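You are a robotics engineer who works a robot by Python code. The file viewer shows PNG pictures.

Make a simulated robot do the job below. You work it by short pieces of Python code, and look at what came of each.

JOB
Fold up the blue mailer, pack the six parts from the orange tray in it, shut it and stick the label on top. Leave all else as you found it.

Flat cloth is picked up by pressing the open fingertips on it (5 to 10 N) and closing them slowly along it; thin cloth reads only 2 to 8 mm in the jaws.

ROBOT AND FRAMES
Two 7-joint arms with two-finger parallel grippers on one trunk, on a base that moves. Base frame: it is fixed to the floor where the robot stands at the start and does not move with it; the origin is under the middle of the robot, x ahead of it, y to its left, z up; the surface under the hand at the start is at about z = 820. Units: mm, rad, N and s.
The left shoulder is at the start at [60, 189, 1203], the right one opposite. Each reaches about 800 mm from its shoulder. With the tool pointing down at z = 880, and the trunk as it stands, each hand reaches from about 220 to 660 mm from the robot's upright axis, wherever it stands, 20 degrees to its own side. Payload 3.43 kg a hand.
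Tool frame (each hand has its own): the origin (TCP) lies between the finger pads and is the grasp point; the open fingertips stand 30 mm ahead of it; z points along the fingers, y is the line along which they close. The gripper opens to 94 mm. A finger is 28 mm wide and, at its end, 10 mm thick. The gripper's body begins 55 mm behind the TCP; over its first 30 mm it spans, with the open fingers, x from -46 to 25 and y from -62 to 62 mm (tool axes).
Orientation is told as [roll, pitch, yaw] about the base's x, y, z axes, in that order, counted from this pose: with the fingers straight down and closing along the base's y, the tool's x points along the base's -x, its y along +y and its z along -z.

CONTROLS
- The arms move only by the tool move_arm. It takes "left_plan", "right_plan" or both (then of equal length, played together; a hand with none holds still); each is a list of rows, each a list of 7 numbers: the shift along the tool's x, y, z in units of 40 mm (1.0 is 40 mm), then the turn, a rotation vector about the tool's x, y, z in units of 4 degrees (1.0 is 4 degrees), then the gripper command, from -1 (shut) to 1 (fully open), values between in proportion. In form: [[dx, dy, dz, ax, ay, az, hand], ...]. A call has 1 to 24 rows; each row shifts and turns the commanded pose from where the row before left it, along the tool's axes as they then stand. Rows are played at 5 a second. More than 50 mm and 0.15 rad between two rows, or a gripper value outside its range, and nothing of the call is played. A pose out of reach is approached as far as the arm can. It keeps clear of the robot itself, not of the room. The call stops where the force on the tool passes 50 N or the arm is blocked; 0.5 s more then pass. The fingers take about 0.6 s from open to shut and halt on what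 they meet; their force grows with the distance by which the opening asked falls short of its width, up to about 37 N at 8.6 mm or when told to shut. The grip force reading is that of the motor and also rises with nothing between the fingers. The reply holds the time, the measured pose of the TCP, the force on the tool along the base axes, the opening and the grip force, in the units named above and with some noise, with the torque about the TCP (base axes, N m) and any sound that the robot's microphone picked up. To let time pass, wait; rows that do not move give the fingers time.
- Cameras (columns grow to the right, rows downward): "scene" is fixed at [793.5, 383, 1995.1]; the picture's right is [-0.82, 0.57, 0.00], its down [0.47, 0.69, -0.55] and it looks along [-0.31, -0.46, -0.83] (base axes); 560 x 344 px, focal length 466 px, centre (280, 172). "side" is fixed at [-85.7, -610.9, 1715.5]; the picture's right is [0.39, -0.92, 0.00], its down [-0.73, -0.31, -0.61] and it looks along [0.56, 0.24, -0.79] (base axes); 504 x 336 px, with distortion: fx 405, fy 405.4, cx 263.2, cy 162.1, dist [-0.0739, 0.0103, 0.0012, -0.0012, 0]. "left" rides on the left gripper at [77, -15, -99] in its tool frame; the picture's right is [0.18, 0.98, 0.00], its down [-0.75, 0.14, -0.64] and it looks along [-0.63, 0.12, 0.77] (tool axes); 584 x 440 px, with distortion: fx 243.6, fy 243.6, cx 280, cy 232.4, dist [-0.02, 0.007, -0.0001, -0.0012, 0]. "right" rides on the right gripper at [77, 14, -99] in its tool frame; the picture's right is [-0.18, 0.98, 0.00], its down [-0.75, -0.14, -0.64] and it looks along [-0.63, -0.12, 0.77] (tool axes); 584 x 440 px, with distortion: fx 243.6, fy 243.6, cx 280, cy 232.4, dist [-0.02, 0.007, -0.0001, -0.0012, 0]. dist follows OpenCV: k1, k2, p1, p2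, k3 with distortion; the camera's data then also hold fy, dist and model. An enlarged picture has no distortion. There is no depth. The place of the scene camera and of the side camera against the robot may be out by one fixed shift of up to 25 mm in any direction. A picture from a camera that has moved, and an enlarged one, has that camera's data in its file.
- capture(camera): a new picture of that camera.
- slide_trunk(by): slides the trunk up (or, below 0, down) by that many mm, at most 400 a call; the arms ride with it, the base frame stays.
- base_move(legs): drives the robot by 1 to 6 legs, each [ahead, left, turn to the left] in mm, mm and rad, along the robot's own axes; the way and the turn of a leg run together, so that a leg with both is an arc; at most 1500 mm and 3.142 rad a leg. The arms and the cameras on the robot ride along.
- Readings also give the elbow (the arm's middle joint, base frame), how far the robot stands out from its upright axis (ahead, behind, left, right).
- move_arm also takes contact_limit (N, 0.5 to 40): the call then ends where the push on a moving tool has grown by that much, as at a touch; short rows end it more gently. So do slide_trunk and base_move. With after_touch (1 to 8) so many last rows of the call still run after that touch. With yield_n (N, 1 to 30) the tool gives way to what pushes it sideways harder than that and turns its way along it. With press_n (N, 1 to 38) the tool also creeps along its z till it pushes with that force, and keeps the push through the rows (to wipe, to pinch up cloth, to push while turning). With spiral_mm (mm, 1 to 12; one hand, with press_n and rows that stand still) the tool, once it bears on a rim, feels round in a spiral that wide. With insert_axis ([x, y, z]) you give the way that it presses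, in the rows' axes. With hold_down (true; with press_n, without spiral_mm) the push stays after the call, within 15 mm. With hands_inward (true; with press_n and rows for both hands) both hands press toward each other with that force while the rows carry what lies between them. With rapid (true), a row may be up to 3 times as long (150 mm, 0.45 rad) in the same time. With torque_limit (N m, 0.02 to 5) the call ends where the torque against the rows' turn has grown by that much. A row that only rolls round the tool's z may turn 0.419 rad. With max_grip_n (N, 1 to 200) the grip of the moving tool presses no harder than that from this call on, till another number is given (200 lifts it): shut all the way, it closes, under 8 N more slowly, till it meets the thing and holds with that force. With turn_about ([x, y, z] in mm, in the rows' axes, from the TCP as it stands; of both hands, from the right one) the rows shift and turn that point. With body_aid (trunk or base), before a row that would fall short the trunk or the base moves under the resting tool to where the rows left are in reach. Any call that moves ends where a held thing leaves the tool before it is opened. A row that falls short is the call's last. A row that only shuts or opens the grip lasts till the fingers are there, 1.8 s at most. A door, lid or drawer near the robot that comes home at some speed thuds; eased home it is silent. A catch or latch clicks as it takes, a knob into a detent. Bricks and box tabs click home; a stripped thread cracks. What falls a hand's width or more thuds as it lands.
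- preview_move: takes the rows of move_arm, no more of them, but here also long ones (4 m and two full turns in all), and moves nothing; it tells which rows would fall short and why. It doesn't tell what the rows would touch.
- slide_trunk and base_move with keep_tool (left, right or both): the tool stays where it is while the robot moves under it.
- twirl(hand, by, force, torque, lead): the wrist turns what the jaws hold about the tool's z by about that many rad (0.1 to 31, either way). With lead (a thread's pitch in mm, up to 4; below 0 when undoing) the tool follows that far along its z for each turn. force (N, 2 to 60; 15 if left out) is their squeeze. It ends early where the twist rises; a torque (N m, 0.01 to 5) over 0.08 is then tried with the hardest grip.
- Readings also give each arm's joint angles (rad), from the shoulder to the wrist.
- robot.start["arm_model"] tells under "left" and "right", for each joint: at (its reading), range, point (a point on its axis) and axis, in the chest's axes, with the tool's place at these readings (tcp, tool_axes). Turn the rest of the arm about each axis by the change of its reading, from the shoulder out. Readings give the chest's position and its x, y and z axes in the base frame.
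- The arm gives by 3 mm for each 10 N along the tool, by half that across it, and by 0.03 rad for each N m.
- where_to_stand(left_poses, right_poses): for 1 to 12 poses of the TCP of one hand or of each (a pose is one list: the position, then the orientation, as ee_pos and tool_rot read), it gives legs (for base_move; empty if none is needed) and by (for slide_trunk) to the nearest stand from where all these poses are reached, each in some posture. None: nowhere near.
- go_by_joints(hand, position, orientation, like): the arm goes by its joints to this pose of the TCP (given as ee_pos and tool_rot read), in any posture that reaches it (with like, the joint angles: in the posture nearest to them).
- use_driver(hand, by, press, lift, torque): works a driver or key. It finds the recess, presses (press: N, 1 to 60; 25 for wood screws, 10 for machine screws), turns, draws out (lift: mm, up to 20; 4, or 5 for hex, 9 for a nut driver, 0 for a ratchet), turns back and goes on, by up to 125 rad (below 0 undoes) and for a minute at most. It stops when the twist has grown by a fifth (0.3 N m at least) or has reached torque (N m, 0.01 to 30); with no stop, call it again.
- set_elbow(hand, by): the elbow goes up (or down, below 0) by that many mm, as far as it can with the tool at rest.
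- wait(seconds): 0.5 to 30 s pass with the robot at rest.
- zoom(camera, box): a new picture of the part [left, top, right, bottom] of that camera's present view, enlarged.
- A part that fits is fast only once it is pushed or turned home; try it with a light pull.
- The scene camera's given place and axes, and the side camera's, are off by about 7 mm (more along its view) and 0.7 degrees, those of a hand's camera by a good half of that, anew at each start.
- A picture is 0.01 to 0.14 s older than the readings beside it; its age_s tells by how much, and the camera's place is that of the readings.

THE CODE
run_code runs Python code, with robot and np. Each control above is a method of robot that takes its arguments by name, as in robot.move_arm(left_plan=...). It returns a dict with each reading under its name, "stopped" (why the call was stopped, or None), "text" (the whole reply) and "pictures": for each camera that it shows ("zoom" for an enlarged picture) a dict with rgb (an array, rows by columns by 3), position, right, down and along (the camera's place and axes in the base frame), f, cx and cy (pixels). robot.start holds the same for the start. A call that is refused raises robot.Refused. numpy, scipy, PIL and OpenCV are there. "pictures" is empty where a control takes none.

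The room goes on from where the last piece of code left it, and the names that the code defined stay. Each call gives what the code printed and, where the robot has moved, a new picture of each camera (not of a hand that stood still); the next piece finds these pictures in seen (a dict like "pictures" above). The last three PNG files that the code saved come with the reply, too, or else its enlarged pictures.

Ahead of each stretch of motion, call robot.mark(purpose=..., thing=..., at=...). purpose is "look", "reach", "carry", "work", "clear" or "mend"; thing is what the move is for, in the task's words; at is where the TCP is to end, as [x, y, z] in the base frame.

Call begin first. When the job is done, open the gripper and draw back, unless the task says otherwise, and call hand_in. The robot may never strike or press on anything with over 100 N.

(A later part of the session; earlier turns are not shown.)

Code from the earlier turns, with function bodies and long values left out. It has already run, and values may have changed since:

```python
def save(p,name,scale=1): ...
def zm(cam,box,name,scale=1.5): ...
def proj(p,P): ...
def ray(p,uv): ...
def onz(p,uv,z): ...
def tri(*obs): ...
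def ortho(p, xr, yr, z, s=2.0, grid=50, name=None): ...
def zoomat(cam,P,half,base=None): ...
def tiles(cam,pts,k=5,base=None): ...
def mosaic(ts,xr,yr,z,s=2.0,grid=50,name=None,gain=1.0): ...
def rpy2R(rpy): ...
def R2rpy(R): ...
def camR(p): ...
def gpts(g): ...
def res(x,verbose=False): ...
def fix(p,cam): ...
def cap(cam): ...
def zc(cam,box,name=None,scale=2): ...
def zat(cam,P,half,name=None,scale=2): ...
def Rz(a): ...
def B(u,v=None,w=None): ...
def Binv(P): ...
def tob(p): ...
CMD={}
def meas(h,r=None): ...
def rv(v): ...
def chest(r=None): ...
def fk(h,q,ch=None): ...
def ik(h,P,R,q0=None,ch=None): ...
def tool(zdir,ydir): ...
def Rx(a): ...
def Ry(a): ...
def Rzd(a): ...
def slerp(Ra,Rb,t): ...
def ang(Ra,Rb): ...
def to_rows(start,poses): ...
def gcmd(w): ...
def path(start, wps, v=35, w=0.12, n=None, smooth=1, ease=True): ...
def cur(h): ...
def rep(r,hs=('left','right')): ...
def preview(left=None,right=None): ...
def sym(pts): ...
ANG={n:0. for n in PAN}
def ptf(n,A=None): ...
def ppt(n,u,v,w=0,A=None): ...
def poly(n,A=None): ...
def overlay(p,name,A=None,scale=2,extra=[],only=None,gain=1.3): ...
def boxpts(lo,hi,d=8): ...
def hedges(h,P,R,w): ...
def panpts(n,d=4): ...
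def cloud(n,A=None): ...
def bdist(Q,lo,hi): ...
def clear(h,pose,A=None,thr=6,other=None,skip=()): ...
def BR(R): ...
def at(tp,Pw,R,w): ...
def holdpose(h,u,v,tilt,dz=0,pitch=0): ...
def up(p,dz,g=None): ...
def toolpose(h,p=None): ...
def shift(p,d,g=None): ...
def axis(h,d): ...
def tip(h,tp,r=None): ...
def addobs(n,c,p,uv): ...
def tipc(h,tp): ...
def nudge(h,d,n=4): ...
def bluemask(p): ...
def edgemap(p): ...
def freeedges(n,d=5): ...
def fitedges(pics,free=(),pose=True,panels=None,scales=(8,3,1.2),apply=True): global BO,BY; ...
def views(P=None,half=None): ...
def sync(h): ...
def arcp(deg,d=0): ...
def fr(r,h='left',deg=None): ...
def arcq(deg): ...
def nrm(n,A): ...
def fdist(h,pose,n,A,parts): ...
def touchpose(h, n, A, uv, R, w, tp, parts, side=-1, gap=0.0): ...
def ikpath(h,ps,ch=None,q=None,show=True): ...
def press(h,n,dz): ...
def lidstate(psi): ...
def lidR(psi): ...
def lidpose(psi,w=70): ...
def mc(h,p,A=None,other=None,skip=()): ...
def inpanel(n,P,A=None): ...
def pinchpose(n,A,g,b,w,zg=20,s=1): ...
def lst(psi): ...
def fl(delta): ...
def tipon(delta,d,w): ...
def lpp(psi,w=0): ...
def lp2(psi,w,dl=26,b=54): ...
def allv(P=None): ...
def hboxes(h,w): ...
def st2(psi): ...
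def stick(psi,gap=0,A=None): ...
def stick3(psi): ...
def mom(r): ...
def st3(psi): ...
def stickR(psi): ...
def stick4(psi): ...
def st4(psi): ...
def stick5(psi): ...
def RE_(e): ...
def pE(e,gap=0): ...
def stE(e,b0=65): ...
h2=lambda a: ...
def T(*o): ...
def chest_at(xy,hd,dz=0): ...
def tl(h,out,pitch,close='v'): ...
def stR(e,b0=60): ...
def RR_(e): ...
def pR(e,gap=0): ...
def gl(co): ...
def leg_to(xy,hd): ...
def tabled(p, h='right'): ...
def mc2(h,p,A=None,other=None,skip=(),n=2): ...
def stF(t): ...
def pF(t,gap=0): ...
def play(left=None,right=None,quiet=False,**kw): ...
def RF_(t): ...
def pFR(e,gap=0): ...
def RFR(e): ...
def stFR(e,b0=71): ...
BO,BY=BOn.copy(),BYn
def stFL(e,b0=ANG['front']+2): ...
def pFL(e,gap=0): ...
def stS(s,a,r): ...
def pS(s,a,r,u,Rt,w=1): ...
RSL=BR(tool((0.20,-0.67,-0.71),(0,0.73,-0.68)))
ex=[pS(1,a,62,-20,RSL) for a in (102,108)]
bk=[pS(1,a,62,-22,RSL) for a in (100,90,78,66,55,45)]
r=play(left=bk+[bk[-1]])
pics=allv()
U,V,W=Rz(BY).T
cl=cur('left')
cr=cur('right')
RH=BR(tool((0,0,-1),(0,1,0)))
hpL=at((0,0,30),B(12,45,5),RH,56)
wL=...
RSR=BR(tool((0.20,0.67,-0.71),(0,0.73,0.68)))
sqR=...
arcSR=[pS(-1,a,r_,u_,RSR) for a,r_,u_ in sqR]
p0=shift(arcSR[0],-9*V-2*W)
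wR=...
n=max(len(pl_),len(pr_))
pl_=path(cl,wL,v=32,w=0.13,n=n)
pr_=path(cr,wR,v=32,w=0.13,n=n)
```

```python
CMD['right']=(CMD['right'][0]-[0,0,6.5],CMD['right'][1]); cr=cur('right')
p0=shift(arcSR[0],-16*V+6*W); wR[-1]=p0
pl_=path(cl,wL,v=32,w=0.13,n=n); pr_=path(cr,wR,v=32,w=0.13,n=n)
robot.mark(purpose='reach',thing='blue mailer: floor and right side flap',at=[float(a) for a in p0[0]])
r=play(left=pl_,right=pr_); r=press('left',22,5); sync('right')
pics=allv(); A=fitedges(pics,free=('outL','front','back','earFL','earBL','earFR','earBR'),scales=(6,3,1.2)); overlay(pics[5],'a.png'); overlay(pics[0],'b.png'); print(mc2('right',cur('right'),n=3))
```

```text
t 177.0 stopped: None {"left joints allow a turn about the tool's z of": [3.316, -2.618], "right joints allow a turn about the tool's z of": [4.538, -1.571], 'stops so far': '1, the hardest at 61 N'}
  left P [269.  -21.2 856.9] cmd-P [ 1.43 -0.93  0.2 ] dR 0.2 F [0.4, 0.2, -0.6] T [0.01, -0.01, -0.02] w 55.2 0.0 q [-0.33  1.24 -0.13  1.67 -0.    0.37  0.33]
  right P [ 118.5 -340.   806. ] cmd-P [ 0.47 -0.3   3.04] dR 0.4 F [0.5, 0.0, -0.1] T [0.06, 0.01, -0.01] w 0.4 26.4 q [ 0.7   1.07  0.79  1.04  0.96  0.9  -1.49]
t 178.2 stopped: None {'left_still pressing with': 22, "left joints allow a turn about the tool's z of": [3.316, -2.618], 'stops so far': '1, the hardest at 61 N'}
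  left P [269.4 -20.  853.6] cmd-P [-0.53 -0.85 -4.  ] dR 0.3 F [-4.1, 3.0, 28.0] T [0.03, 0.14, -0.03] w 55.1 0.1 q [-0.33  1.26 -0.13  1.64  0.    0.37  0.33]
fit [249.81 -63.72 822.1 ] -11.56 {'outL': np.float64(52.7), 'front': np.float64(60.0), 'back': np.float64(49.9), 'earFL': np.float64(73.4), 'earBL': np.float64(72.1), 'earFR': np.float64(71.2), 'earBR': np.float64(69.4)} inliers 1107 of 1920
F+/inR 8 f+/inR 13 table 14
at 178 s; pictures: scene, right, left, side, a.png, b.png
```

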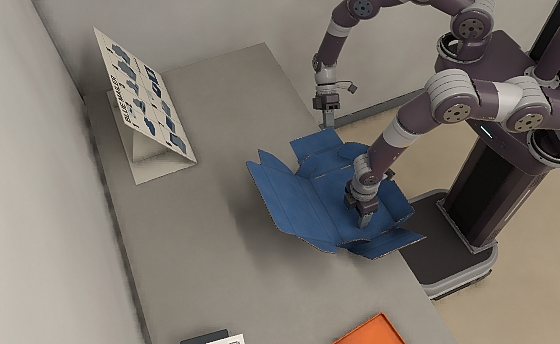

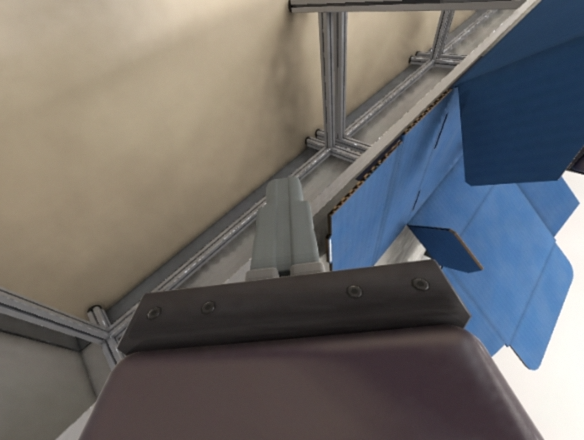

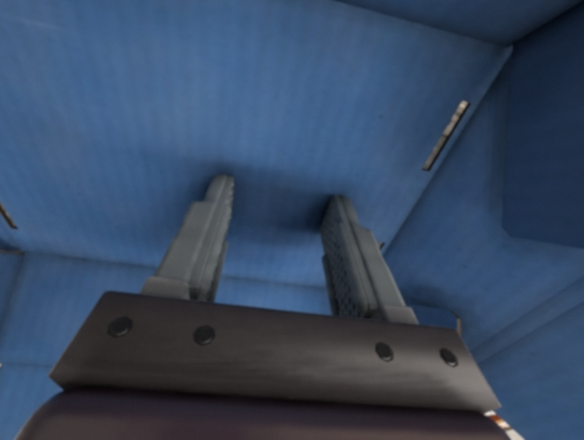

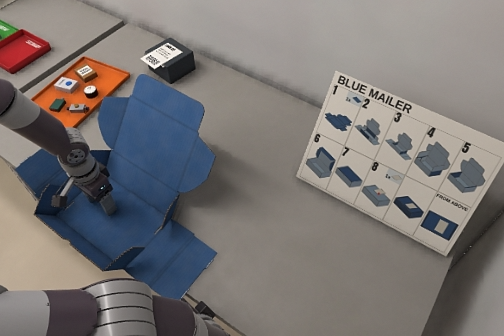

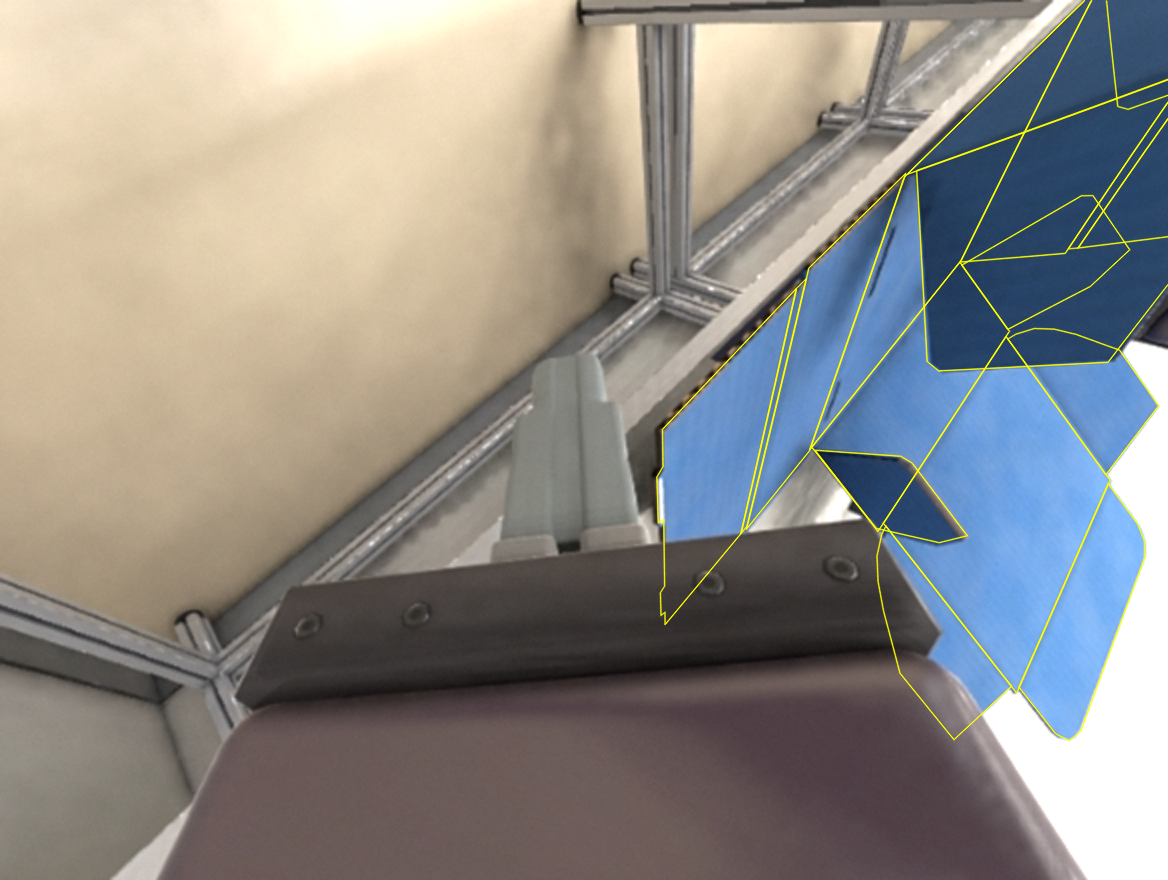

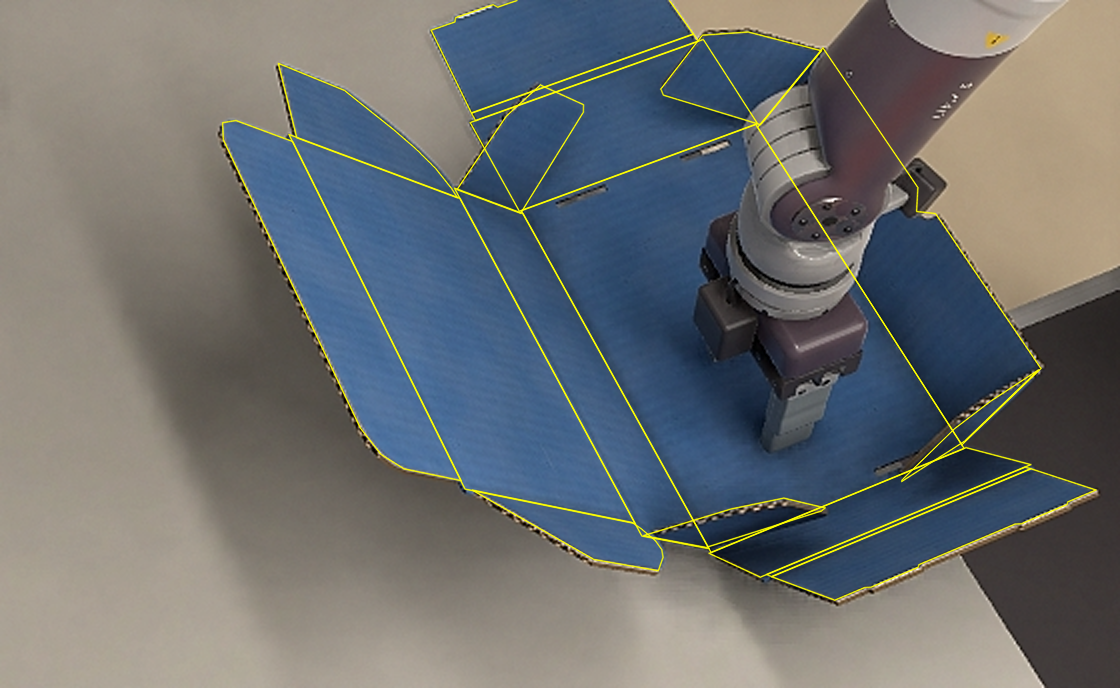

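```python
U,V,W=Rz(BY).T
arcSR=[pS(-1,a,r_,u_,RSR) for a,r_,u_ in sqR]
pp=path(cur('right'),[shift(arcSR[0],-2*V+10*W)]+arcSR[1:],v=16,smooth=0); print(len(pp))
robot.mark(purpose='work',thing='blue mailer: raise right side wall',at=[float(a) for a in arcSR[-1][0]])
r=play(right=pp+[pp[-1]]*2); print(np.array(r['right_mean force'])@Rz(BY))
ANG.update(stS(-1,101,60))
pics=allv(); A=fitedges(pics,free=('outR','inR','front','back','earFR','earBR'),scales=(6,3,1.2)); overlay(pics[5],'a.png'); overlay(pics[0],'b.png')
```

```text
17
t 182.0 stopped: None {'left_mean force': [-0.87, 2.51, 21.53], 'left_still pressing with': 22, 'right_mean force': [-4.3, -3.65, -0.45], "right joints allow a turn about the tool's z of": [4.712, -1.92], 'stops so far': '1, the hardest at 61 N'}
  right P [ 195.3 -199.3  903.2] cmd-P [0.65 1.98 2.03] dR 0.3 F [-5.1, -3.7, -0.1] T [-0.08, 0.07, 0.15] w 0.4 26.5 q [ 0.26  0.62  0.95  1.32  1.35  0.8  -1.43]
[-3.48 -4.44 -0.45]
fit [251.26 -63.8  822.1 ] -10.93 {'outR': np.float64(98.9), 'inR': np.float64(9.1), 'front': np.float64(60.2), 'back': np.float64(50.0), 'earFR': np.float64(105.4), 'earBR': np.float64(106.8)} inliers 868 of 2021
at 182 s; pictures: scene, right, side, a.png, b.png
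```

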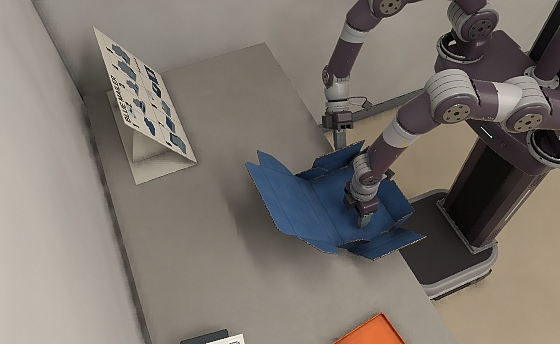

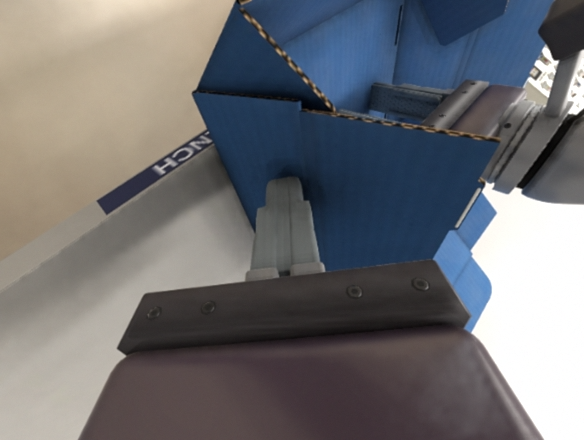

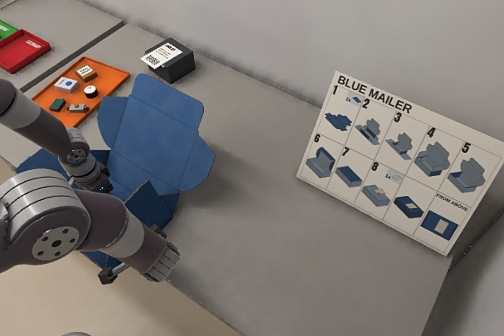

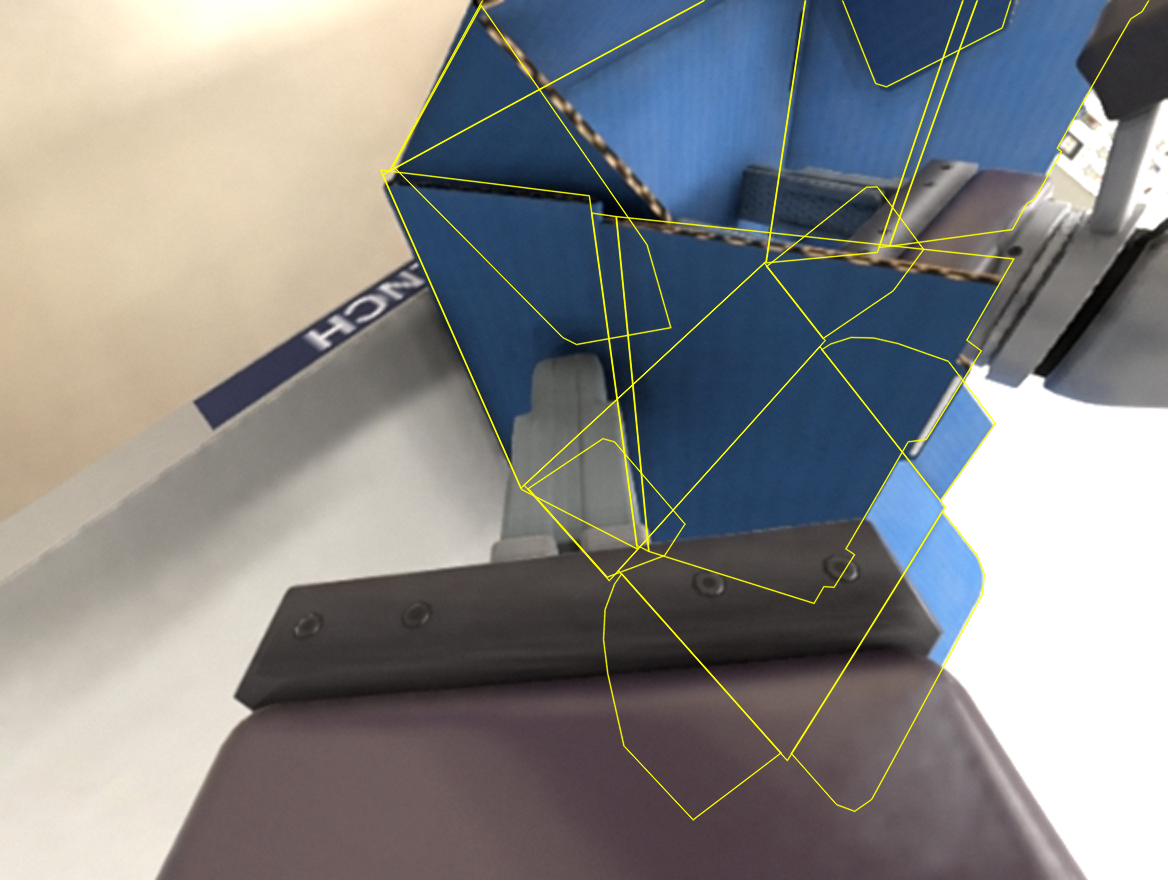

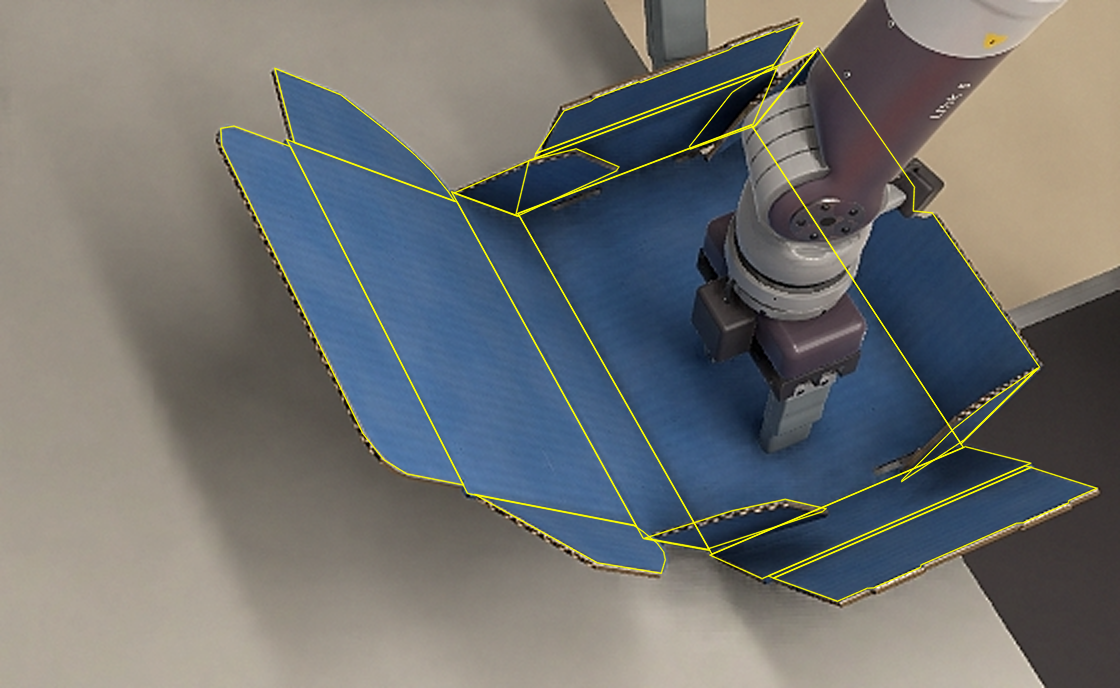

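```python
U,V,W=Rz(BY).T
bk=[pS(-1,a,62,-22,RSR) for a in (103,95,84,72,60,48)]; bk+=[shift(bk[-1],-16*V+2*W),shift(bk[-1],-32*V+8*W)]
robot.mark(purpose='clear',thing='blue mailer: right side wall',at=[float(a) for a in bk[-1][0]])
r=play(right=bk+[bk[-1]])
ANG.update(outR=50,spineR=0,inR=0,earFR=71,earBR=70)
pics=allv(); A=fitedges(pics,free=('outR','inR','front','back','earFR','earBR','outL'),scales=(6,3,1.2)); overlay(pics[5],'a.png'); overlay(pics[0],'b.png')
for n_,sg in (('earBR',1),('earFR',-1)): print(n_,Binv(ppt(n_,sg*136.25,-199.2,-0.75)),Binv(ppt(n_,sg*148.7,-174,-0.75)))
```

```text
t 184.8 stopped: None {'left_still pressing with': 22, "right joints allow a turn about the tool's z of": [4.538, -1.745], 'stops so far': '1, the hardest at 61 N'}
  right P [ 182.8 -282.3  887.4] cmd-P [-2.26  1.12  1.78] dR 0.3 F [-0.2, 0.7, -0.4] T [-0.03, -0.03, 0.03] w 0.4 26.5 q [ 0.47  0.78  0.85  1.21  1.11  0.87 -1.38]
fit [251.5  -64.25 822.1 ] -10.83 {'outR': np.float64(47.5), 'inR': np.float64(2.0), 'front': np.float64(59.6), 'back': np.float64(49.9), 'earFR': np.float64(71.5), 'earBR': np.float64(70.2), 'outL': np.float64(52.5)} inliers 1038 of 1958
earBR [  61.03 -147.98   87.98] [  87.19 -139.47   82.25]
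earFR [ -45.88 -146.41   83.53] [ -72.79 -138.4    82.2 ]
at 185 s; pictures: scene, right, side, a.png, b.png
```

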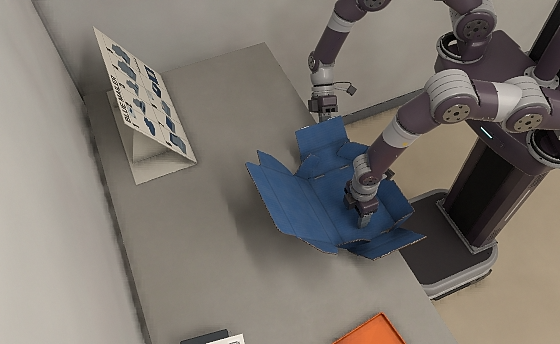

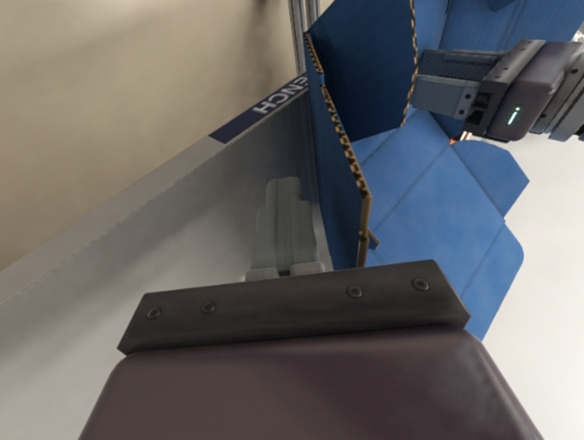

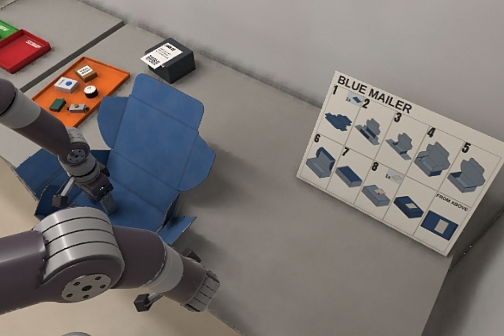

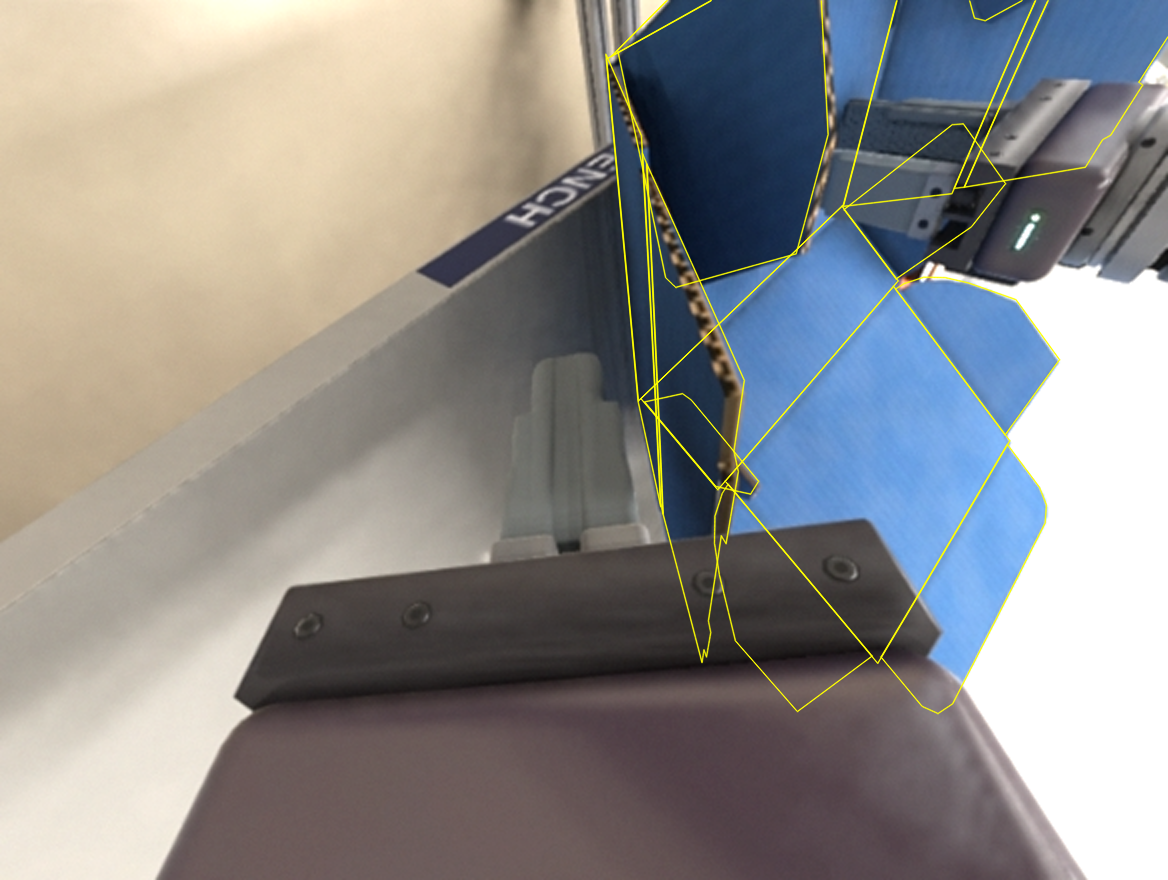

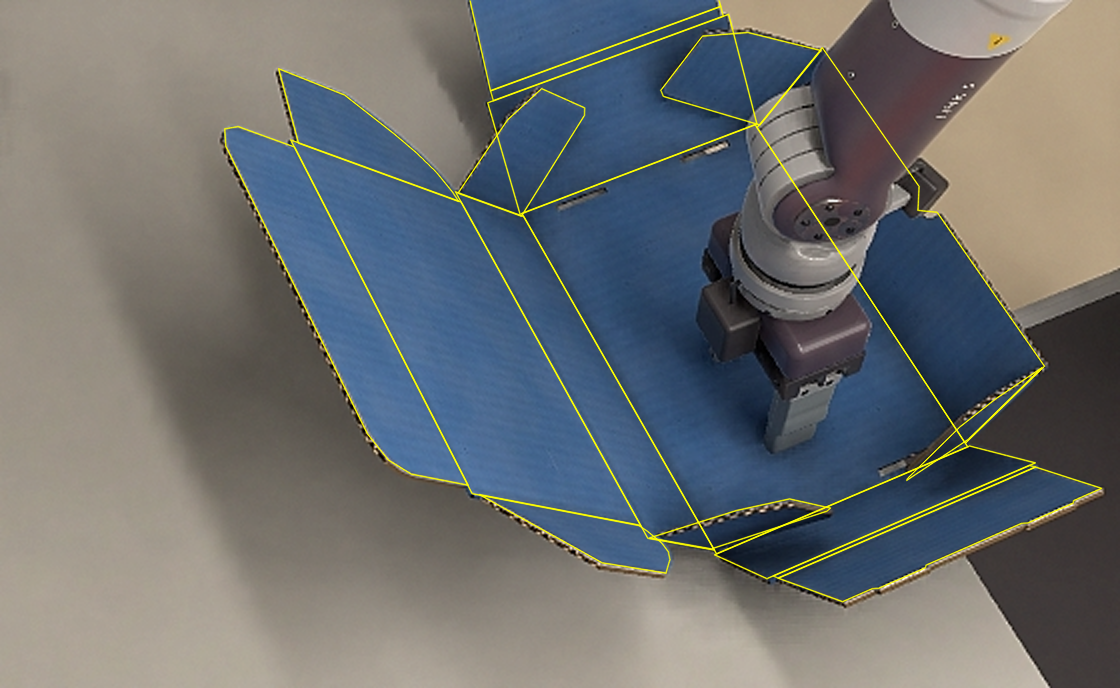

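```python
U,V,W=Rz(BY).T
sync('left'); sync('right'); CMD['left']=(CMD['left'][0]-[0,0,6.5],CMD['left'][1]); cl=cur('left'); cr=cur('right')
RH=BR(tool((0,0,-1),(0,1,0))); R2=BR(tool((0,0,-1),(-1,0,0)))
h2p=at((0,0,30),B(11,-146,97),R2,94)
wR=[at((0,0,30),B(-15,-268,112),slerp(RSR,R2,0.15),10),at((0,0,30),B(-5,-248,155),slerp(RSR,R2,0.45),40),at((0,0,30),B(6,-185,150),slerp(RSR,R2,0.8),80),at((0,0,30),B(11,-150,122),R2,94),h2p]
lp0=at((0,-42,30),B(-12,228,110),RH,64)
wL=[up(cl,100),at((0,0,30),B(-5,120,150),RH,64),at((0,0,30),B(-12,255,150),RH,64),lp0]
n=max(len(path(cl,wL,v=32,w=0.13)),len(path(cr,wR,v=32,w=0.13)))
pl_=path(cl,wL,v=32,w=0.13,n=n); pr_=path(cr,wR,v=32,w=0.13,n=n)
for i,(a,b) in enumerate(zip(pl_,pr_)): print(i,'L',mc2('left',a,n=1,skip=('floor',)),'| R',mc2('right',b,n=2),'| hands',clear('left',a,None,0,b)['hands'])
pv=preview(left=pl_,right=pr_); ikpath('right',pr_[::4]+pr_[-1:]); ikpath('left',pl_[-1:])
```

```text
0 L table 11 | R F+/inR 15 f+/inR 19 | hands 211.0
1 L table 31 | R F+/inR 15 f+/inR 17 | hands 228.0
2 L table 54 | R f+/inR 18 table 90 | hands 242.0
3 L table 77 | R f+/inR 25 table 105 | hands 248.0
4 L table 97 | R f+/inR 29 table 115 | hands 249.0
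5 L table 113 | R table 124 | hands 256.0
6 L table 126 | R table 133 | hands 266.0
7 L table 140 | R table 140 | hands 273.0
8 L table 149 | R table 141 | hands 279.0
9 L table 152 | R table 141 | hands 288.0
10 L table 152 | R f-/inR 28 table 142 | hands 299.0
11 L table 152 | R f-/inR 26 table 143 | hands 305.0
12 L table 152 | R f-/inR 30 table 141 | hands 311.0
13 L f-/inL 30 | R table 136 | hands 318.0
14 L f-/inL 18 | R table 127 | hands 320.0
15 L f-/inL 6 | R f-/earBR 24 f+/earFR 29 | hands 318.0
16 L f-/inL 10 | R f-/earBR 9 f+/earFR 14 | hands 319.0
every row is in reach
   [ -24. -239.   81.] [ 0.49  0.75  0.81  1.21  1.04  0.9  -1.34] 0.0
   [ -13. -278.  152.] [ 0.48  0.9   0.14  1.59  0.71  0.93 -1.41] 0.0
   [  -1. -244.  181.] [ 0.3   0.79  0.11  1.62  0.47  0.86 -1.49] 0.0
   [   8. -187.  176.] [ 0.06  0.74  0.13  1.67  0.23  0.69 -1.54] 0.0
   [  11. -146.  127.] [-0.1   0.81  0.18  1.66 -0.    0.48 -1.48] 0.0
   [  11. -146.  127.] [-0.1   0.81  0.18  1.66 -0.    0.48 -1.48] 0.0
   [-12. 270. 140.] [ 0.21  0.91 -0.15  1.96  0.    0.42 -0.19] 0.0
at 185 s; pictures: scene, side
```

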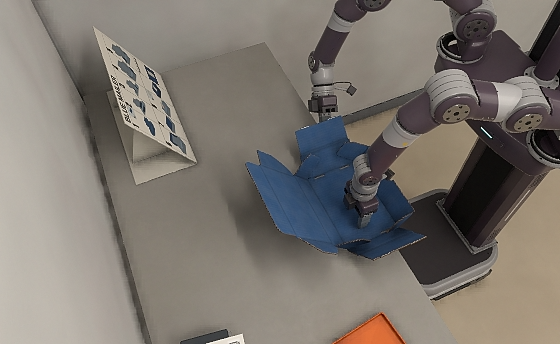

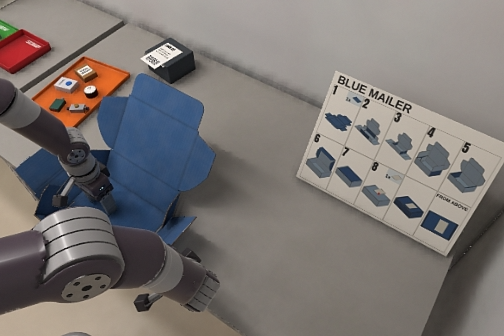

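```python
wL[2]=at((0,0,30),B(-12,272,150),RH,64); lp0=at((0,-42,30),B(-12,231,110),RH,64); wL[3]=lp0
pl_=path(cl,wL,v=32,w=0.13,n=n); print([mc2('left',a,n=1) for a in pl_[-4:]])
robot.mark(purpose='reach',thing='blue mailer: right ears and left side flap',at=[float(a) for a in h2p[0]])
r=play(left=pl_+[pl_[-1]],right=pr_); sync('left'); sync('right')
pics=allv(); A=fitedges(pics,free=('outR','front','back','earFR','earBR','outL'),scales=(4,1.2))
overlay(pics[5],'a.png',extra=hedges('right',*toolpose('right'),94)[:12]); overlay(pics[4],'b.png')
z_=zat('scene',B(10,-146,85),45); overlay(z_,'c.png')
print(Binv(CMD['right'][0]))
for n_,sg in (('earBR',1),('earFR',-1)): print(n_,Binv(ppt(n_,sg*136.25,-199.2,-0.75)),Binv(ppt(n_,sg*148.7,-174,-0.75)))
```

```text
['f-/inL 28', 'f-/inL 21', 'f-/inL 13', 'f-/inL 13']
t 189.5 stopped: None {"left joints allow a turn about the tool's z of": [2.793, -3.142], "right joints allow a turn about the tool's z of": [4.363, -1.396], 'stops so far': '1, the hardest at 61 N'}
  left P [291.5 204.4 960.2] cmd-P [-0.47  1.74  1.9 ] dR 0.3 F [-0.2, 0.5, -0.1] T [0.0, -0.01, 0.06] w 63.3 0.1 q [ 0.21  0.84 -0.04  1.93 -0.01  0.41 -0.19]
  right P [ 233.4 -209.3  948.9] cmd-P [ 1.46 -0.42  0.2 ] dR 0.1 F [-1.0, -0.5, 0.8] T [0.0, -0.01, -0.01] w 94.0 0.2 q [-0.1   0.62  0.53  1.46  0.    0.53 -1.48]
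fit [251.23 -64.04 822.1 ] -10.75 {'outR': np.float64(47.2), 'front': np.float64(59.4), 'back': np.float64(50.0), 'earFR': np.float64(70.8), 'earBR': np.float64(69.1), 'outL': np.float64(52.2)} inliers 1081 of 1920
[  10.28 -146.    126.76]
earBR [  61.3  -149.42   87.61] [  87.34 -140.43   82.03]
earFR [ -46.49 -147.23   83.54] [ -73.32 -138.95   82.14]
at 189 s; pictures: scene, right, left, side, a.png, b.png, c.png
```

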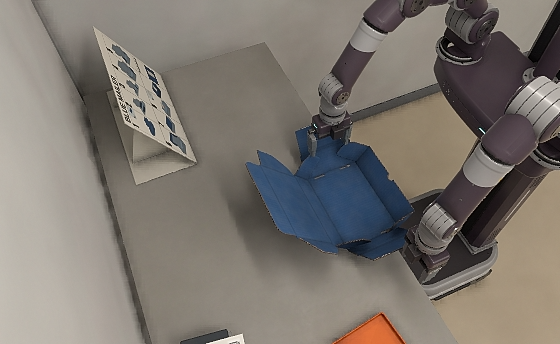

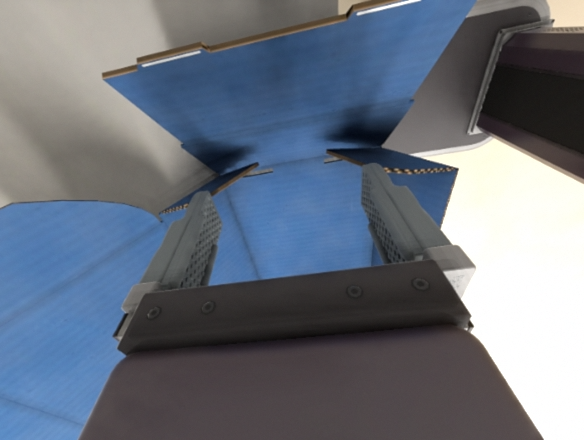

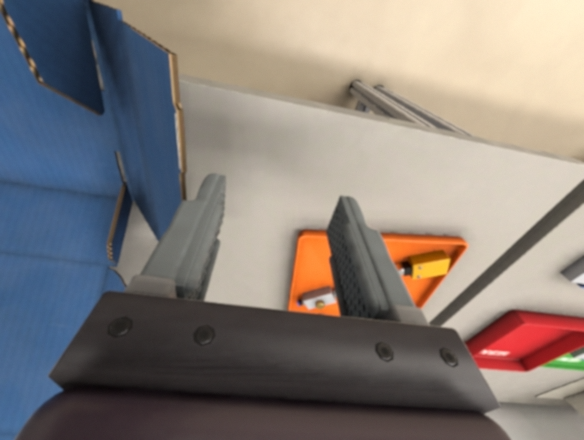

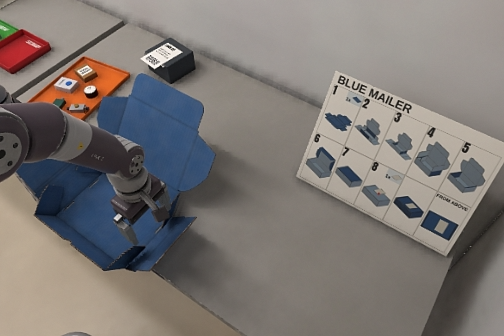

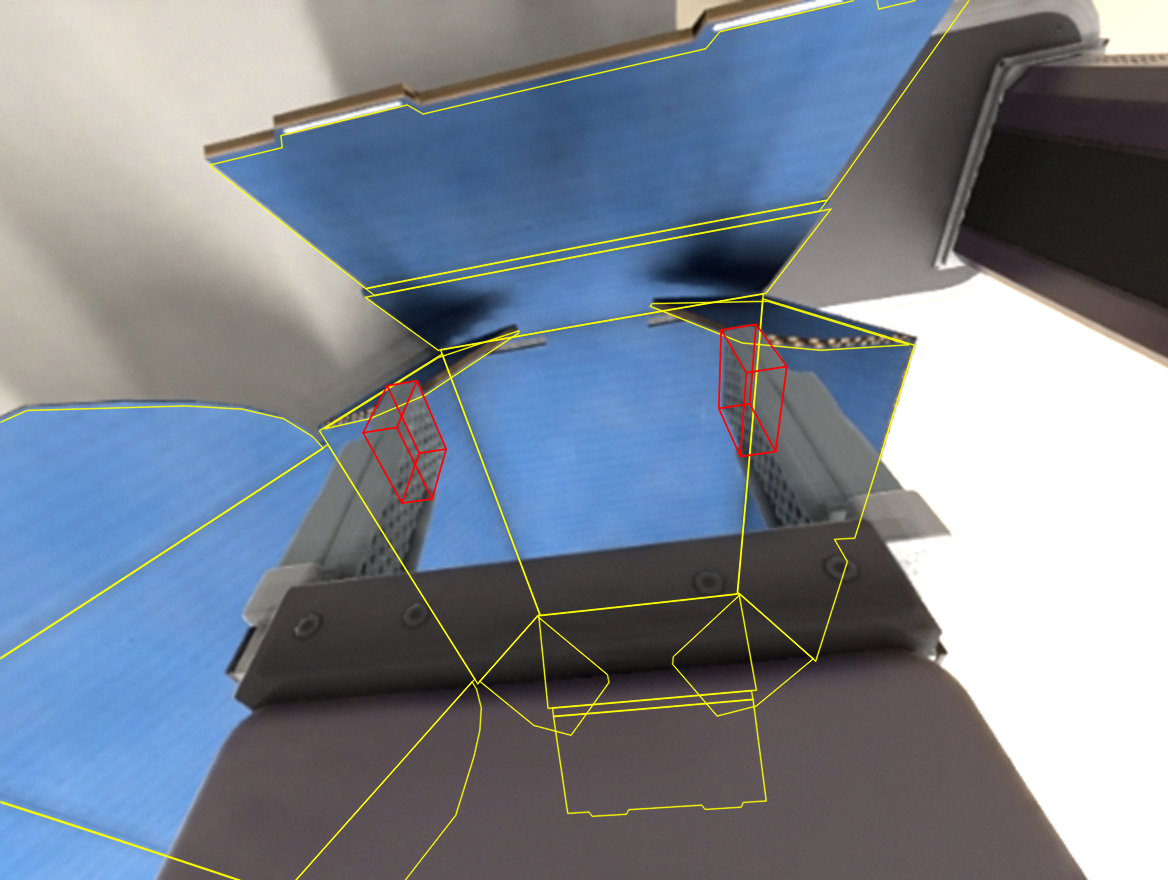

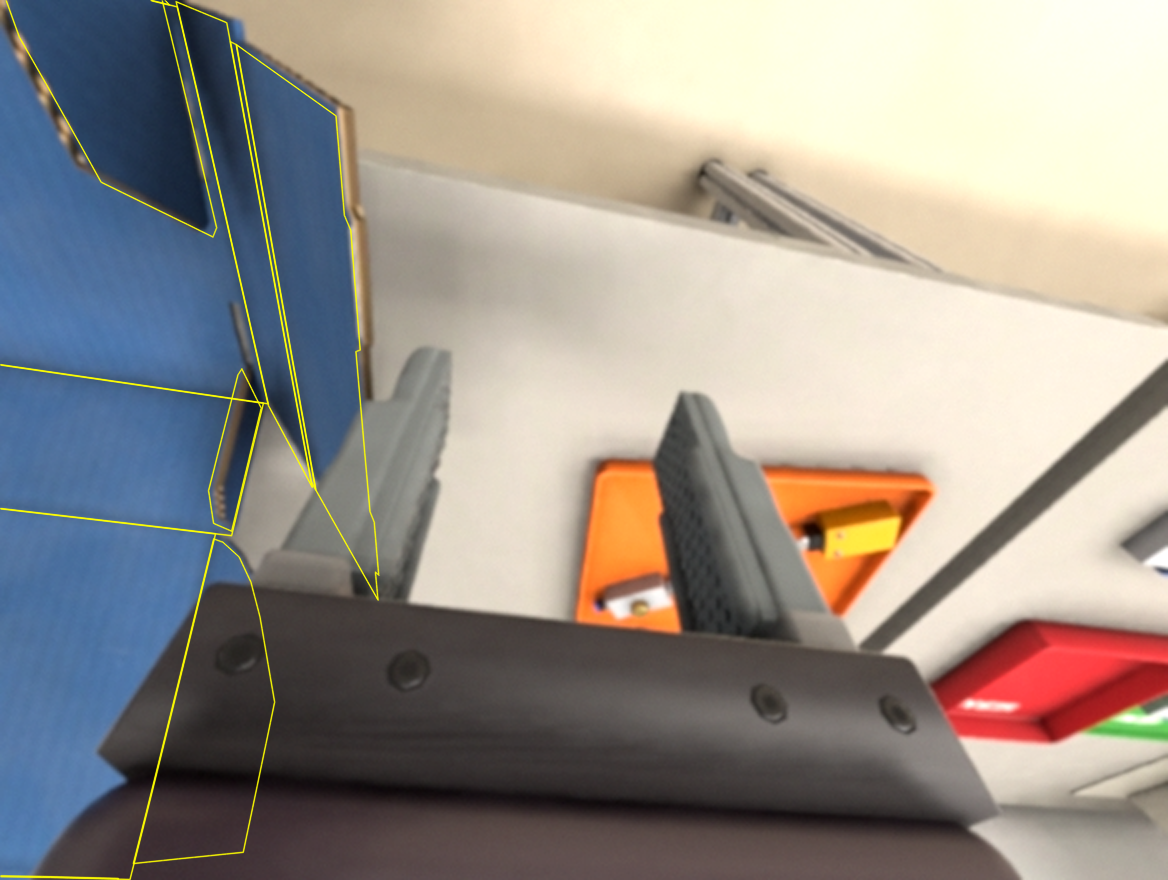

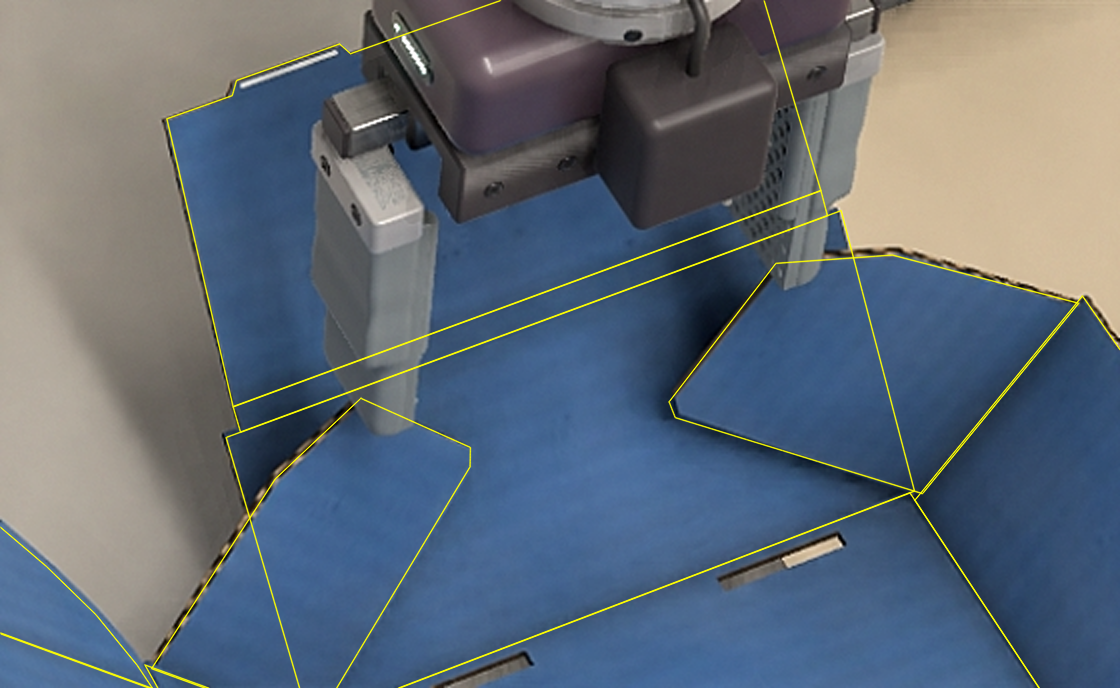

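```python
U,V,W=Rz(BY).T; R2=BR(tool((0,0,-1),(-1,0,0)))
def eH(t): return float(np.interp(t,[50,56,62,70,80,89,92],[69,72,76,82,87,89.5,89.5]))
def stH(t):
    A=dict(ANG); A['back']=t; A['front']=max(59.4,t); A['earBR']=A['earFR']=eH(t); return A
def pH(t,bias=1.5,ins=3.0):
    A=stH(t); s=np.linspace(0,1,60)[:,None]
    K2=Binv(ppt('earBR',136.25,-199.2,-0.75,A)); K1=Binv(ppt('earBR',148.7,-174,-0.75,A)); Kf=Binv(ppt('earFR',-136.25,-199.2,-0.75,A))
    ub=K2[0]-ins; uf=Kf[0]+ins; op=float(np.clip(ub-uf,4,94)); Q=K2+s*(K1-K2); y=Q[:,0]-ub; m_=y<10
    prof=np.where(y>7,3-np.sqrt(np.clip(9-(y-7)**2,0,9)),0); w=(Q[:,2]-prof)[m_].max()
    return at((0,0,30),B(ub-op/2,K2[1]+1.5*(90-t)/40,w-bias),R2,op)
for t in (50,53,56,59,62,66,70,75,80,85,89): p=pH(t); print(t,Binv(p[0]+p[1]@[0,0,30]).round(1),round((p[2]+1)*47,1),mc2('right',p,stH(t),skip=('earBR','earFR'),n=2))
p=pH(50)
robot.mark(purpose='work',thing='blue mailer: pull front and back walls upright by the ears',at=[float(a) for a in pH(89)[0]])
r=play(right=[up(p,5),up(p,2),p,p,p]); print(np.array(r['right_mean force'])@Rz(BY), tip('right',(0,0,30)),tipc('right',(0,0,30)))
pics=allv(); A=fitedges(pics,free=('front','back','earFR','earBR'),scales=(4,1.2),pose=False); overlay(pics[5],'a.png'); z_=zat('scene',B(10,-146,85),45); overlay(z_,'c.png')
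```

```text
50 [  11.4 -148.1   86.1] 94.0 table 88
53 [   6.2 -146.3   85.3] 94.0 table 87
56 [   2.5 -144.5   84.2] 91.2 table 86
59 [   0.3 -142.    82.9] 85.3 table 84
62 [  -0.  -139.5   81.3] 75.9 table 83
66 [  -0.  -135.7   78.8] 62.8 table 80
70 [   0.  -131.8   75.8] 50.5 table 77
75 [  -0.  -128.7   71.4] 36.6 table 73
80 [   0.  -125.5   66.3] 23.9 table 68
85 [   0.  -123.8   60.8] 12.5 table 62
89 [  -0.  -122.5   56. ] 4.3 table 58
t 190.5 stopped: None {'left_mean force': [0.04, -0.34, 0.46], 'right_mean force': [-0.95, -1.03, 3.74], "right joints allow a turn about the tool's z of": [4.363, -1.396], 'stops so far': '1, the hardest at 61 N'}
  right P [ 236.5 -211.   938.8] cmd-P [-1.71 -0.62 -0.62] dR 0.3 F [-0.6, -1.0, 4.0] T [-0.05, -0.16, -0.07] w 93.9 0.0 q [-0.1   0.65  0.53  1.44 -0.    0.52 -1.48]
[-0.74 -1.19  3.74] [  13.03 -147.19   86.7 ] [  13.52 -147.49   87.43]
fit [251.23 -64.04 822.1 ] -10.75 {'front': np.float64(59.5), 'back': np.float64(50.4), 'earFR': np.float64(71.3), 'earBR': np.float64(66.1)} inliers 1088 of 1916
at 191 s; pictures: scene, right, side, a.png, c.png
```

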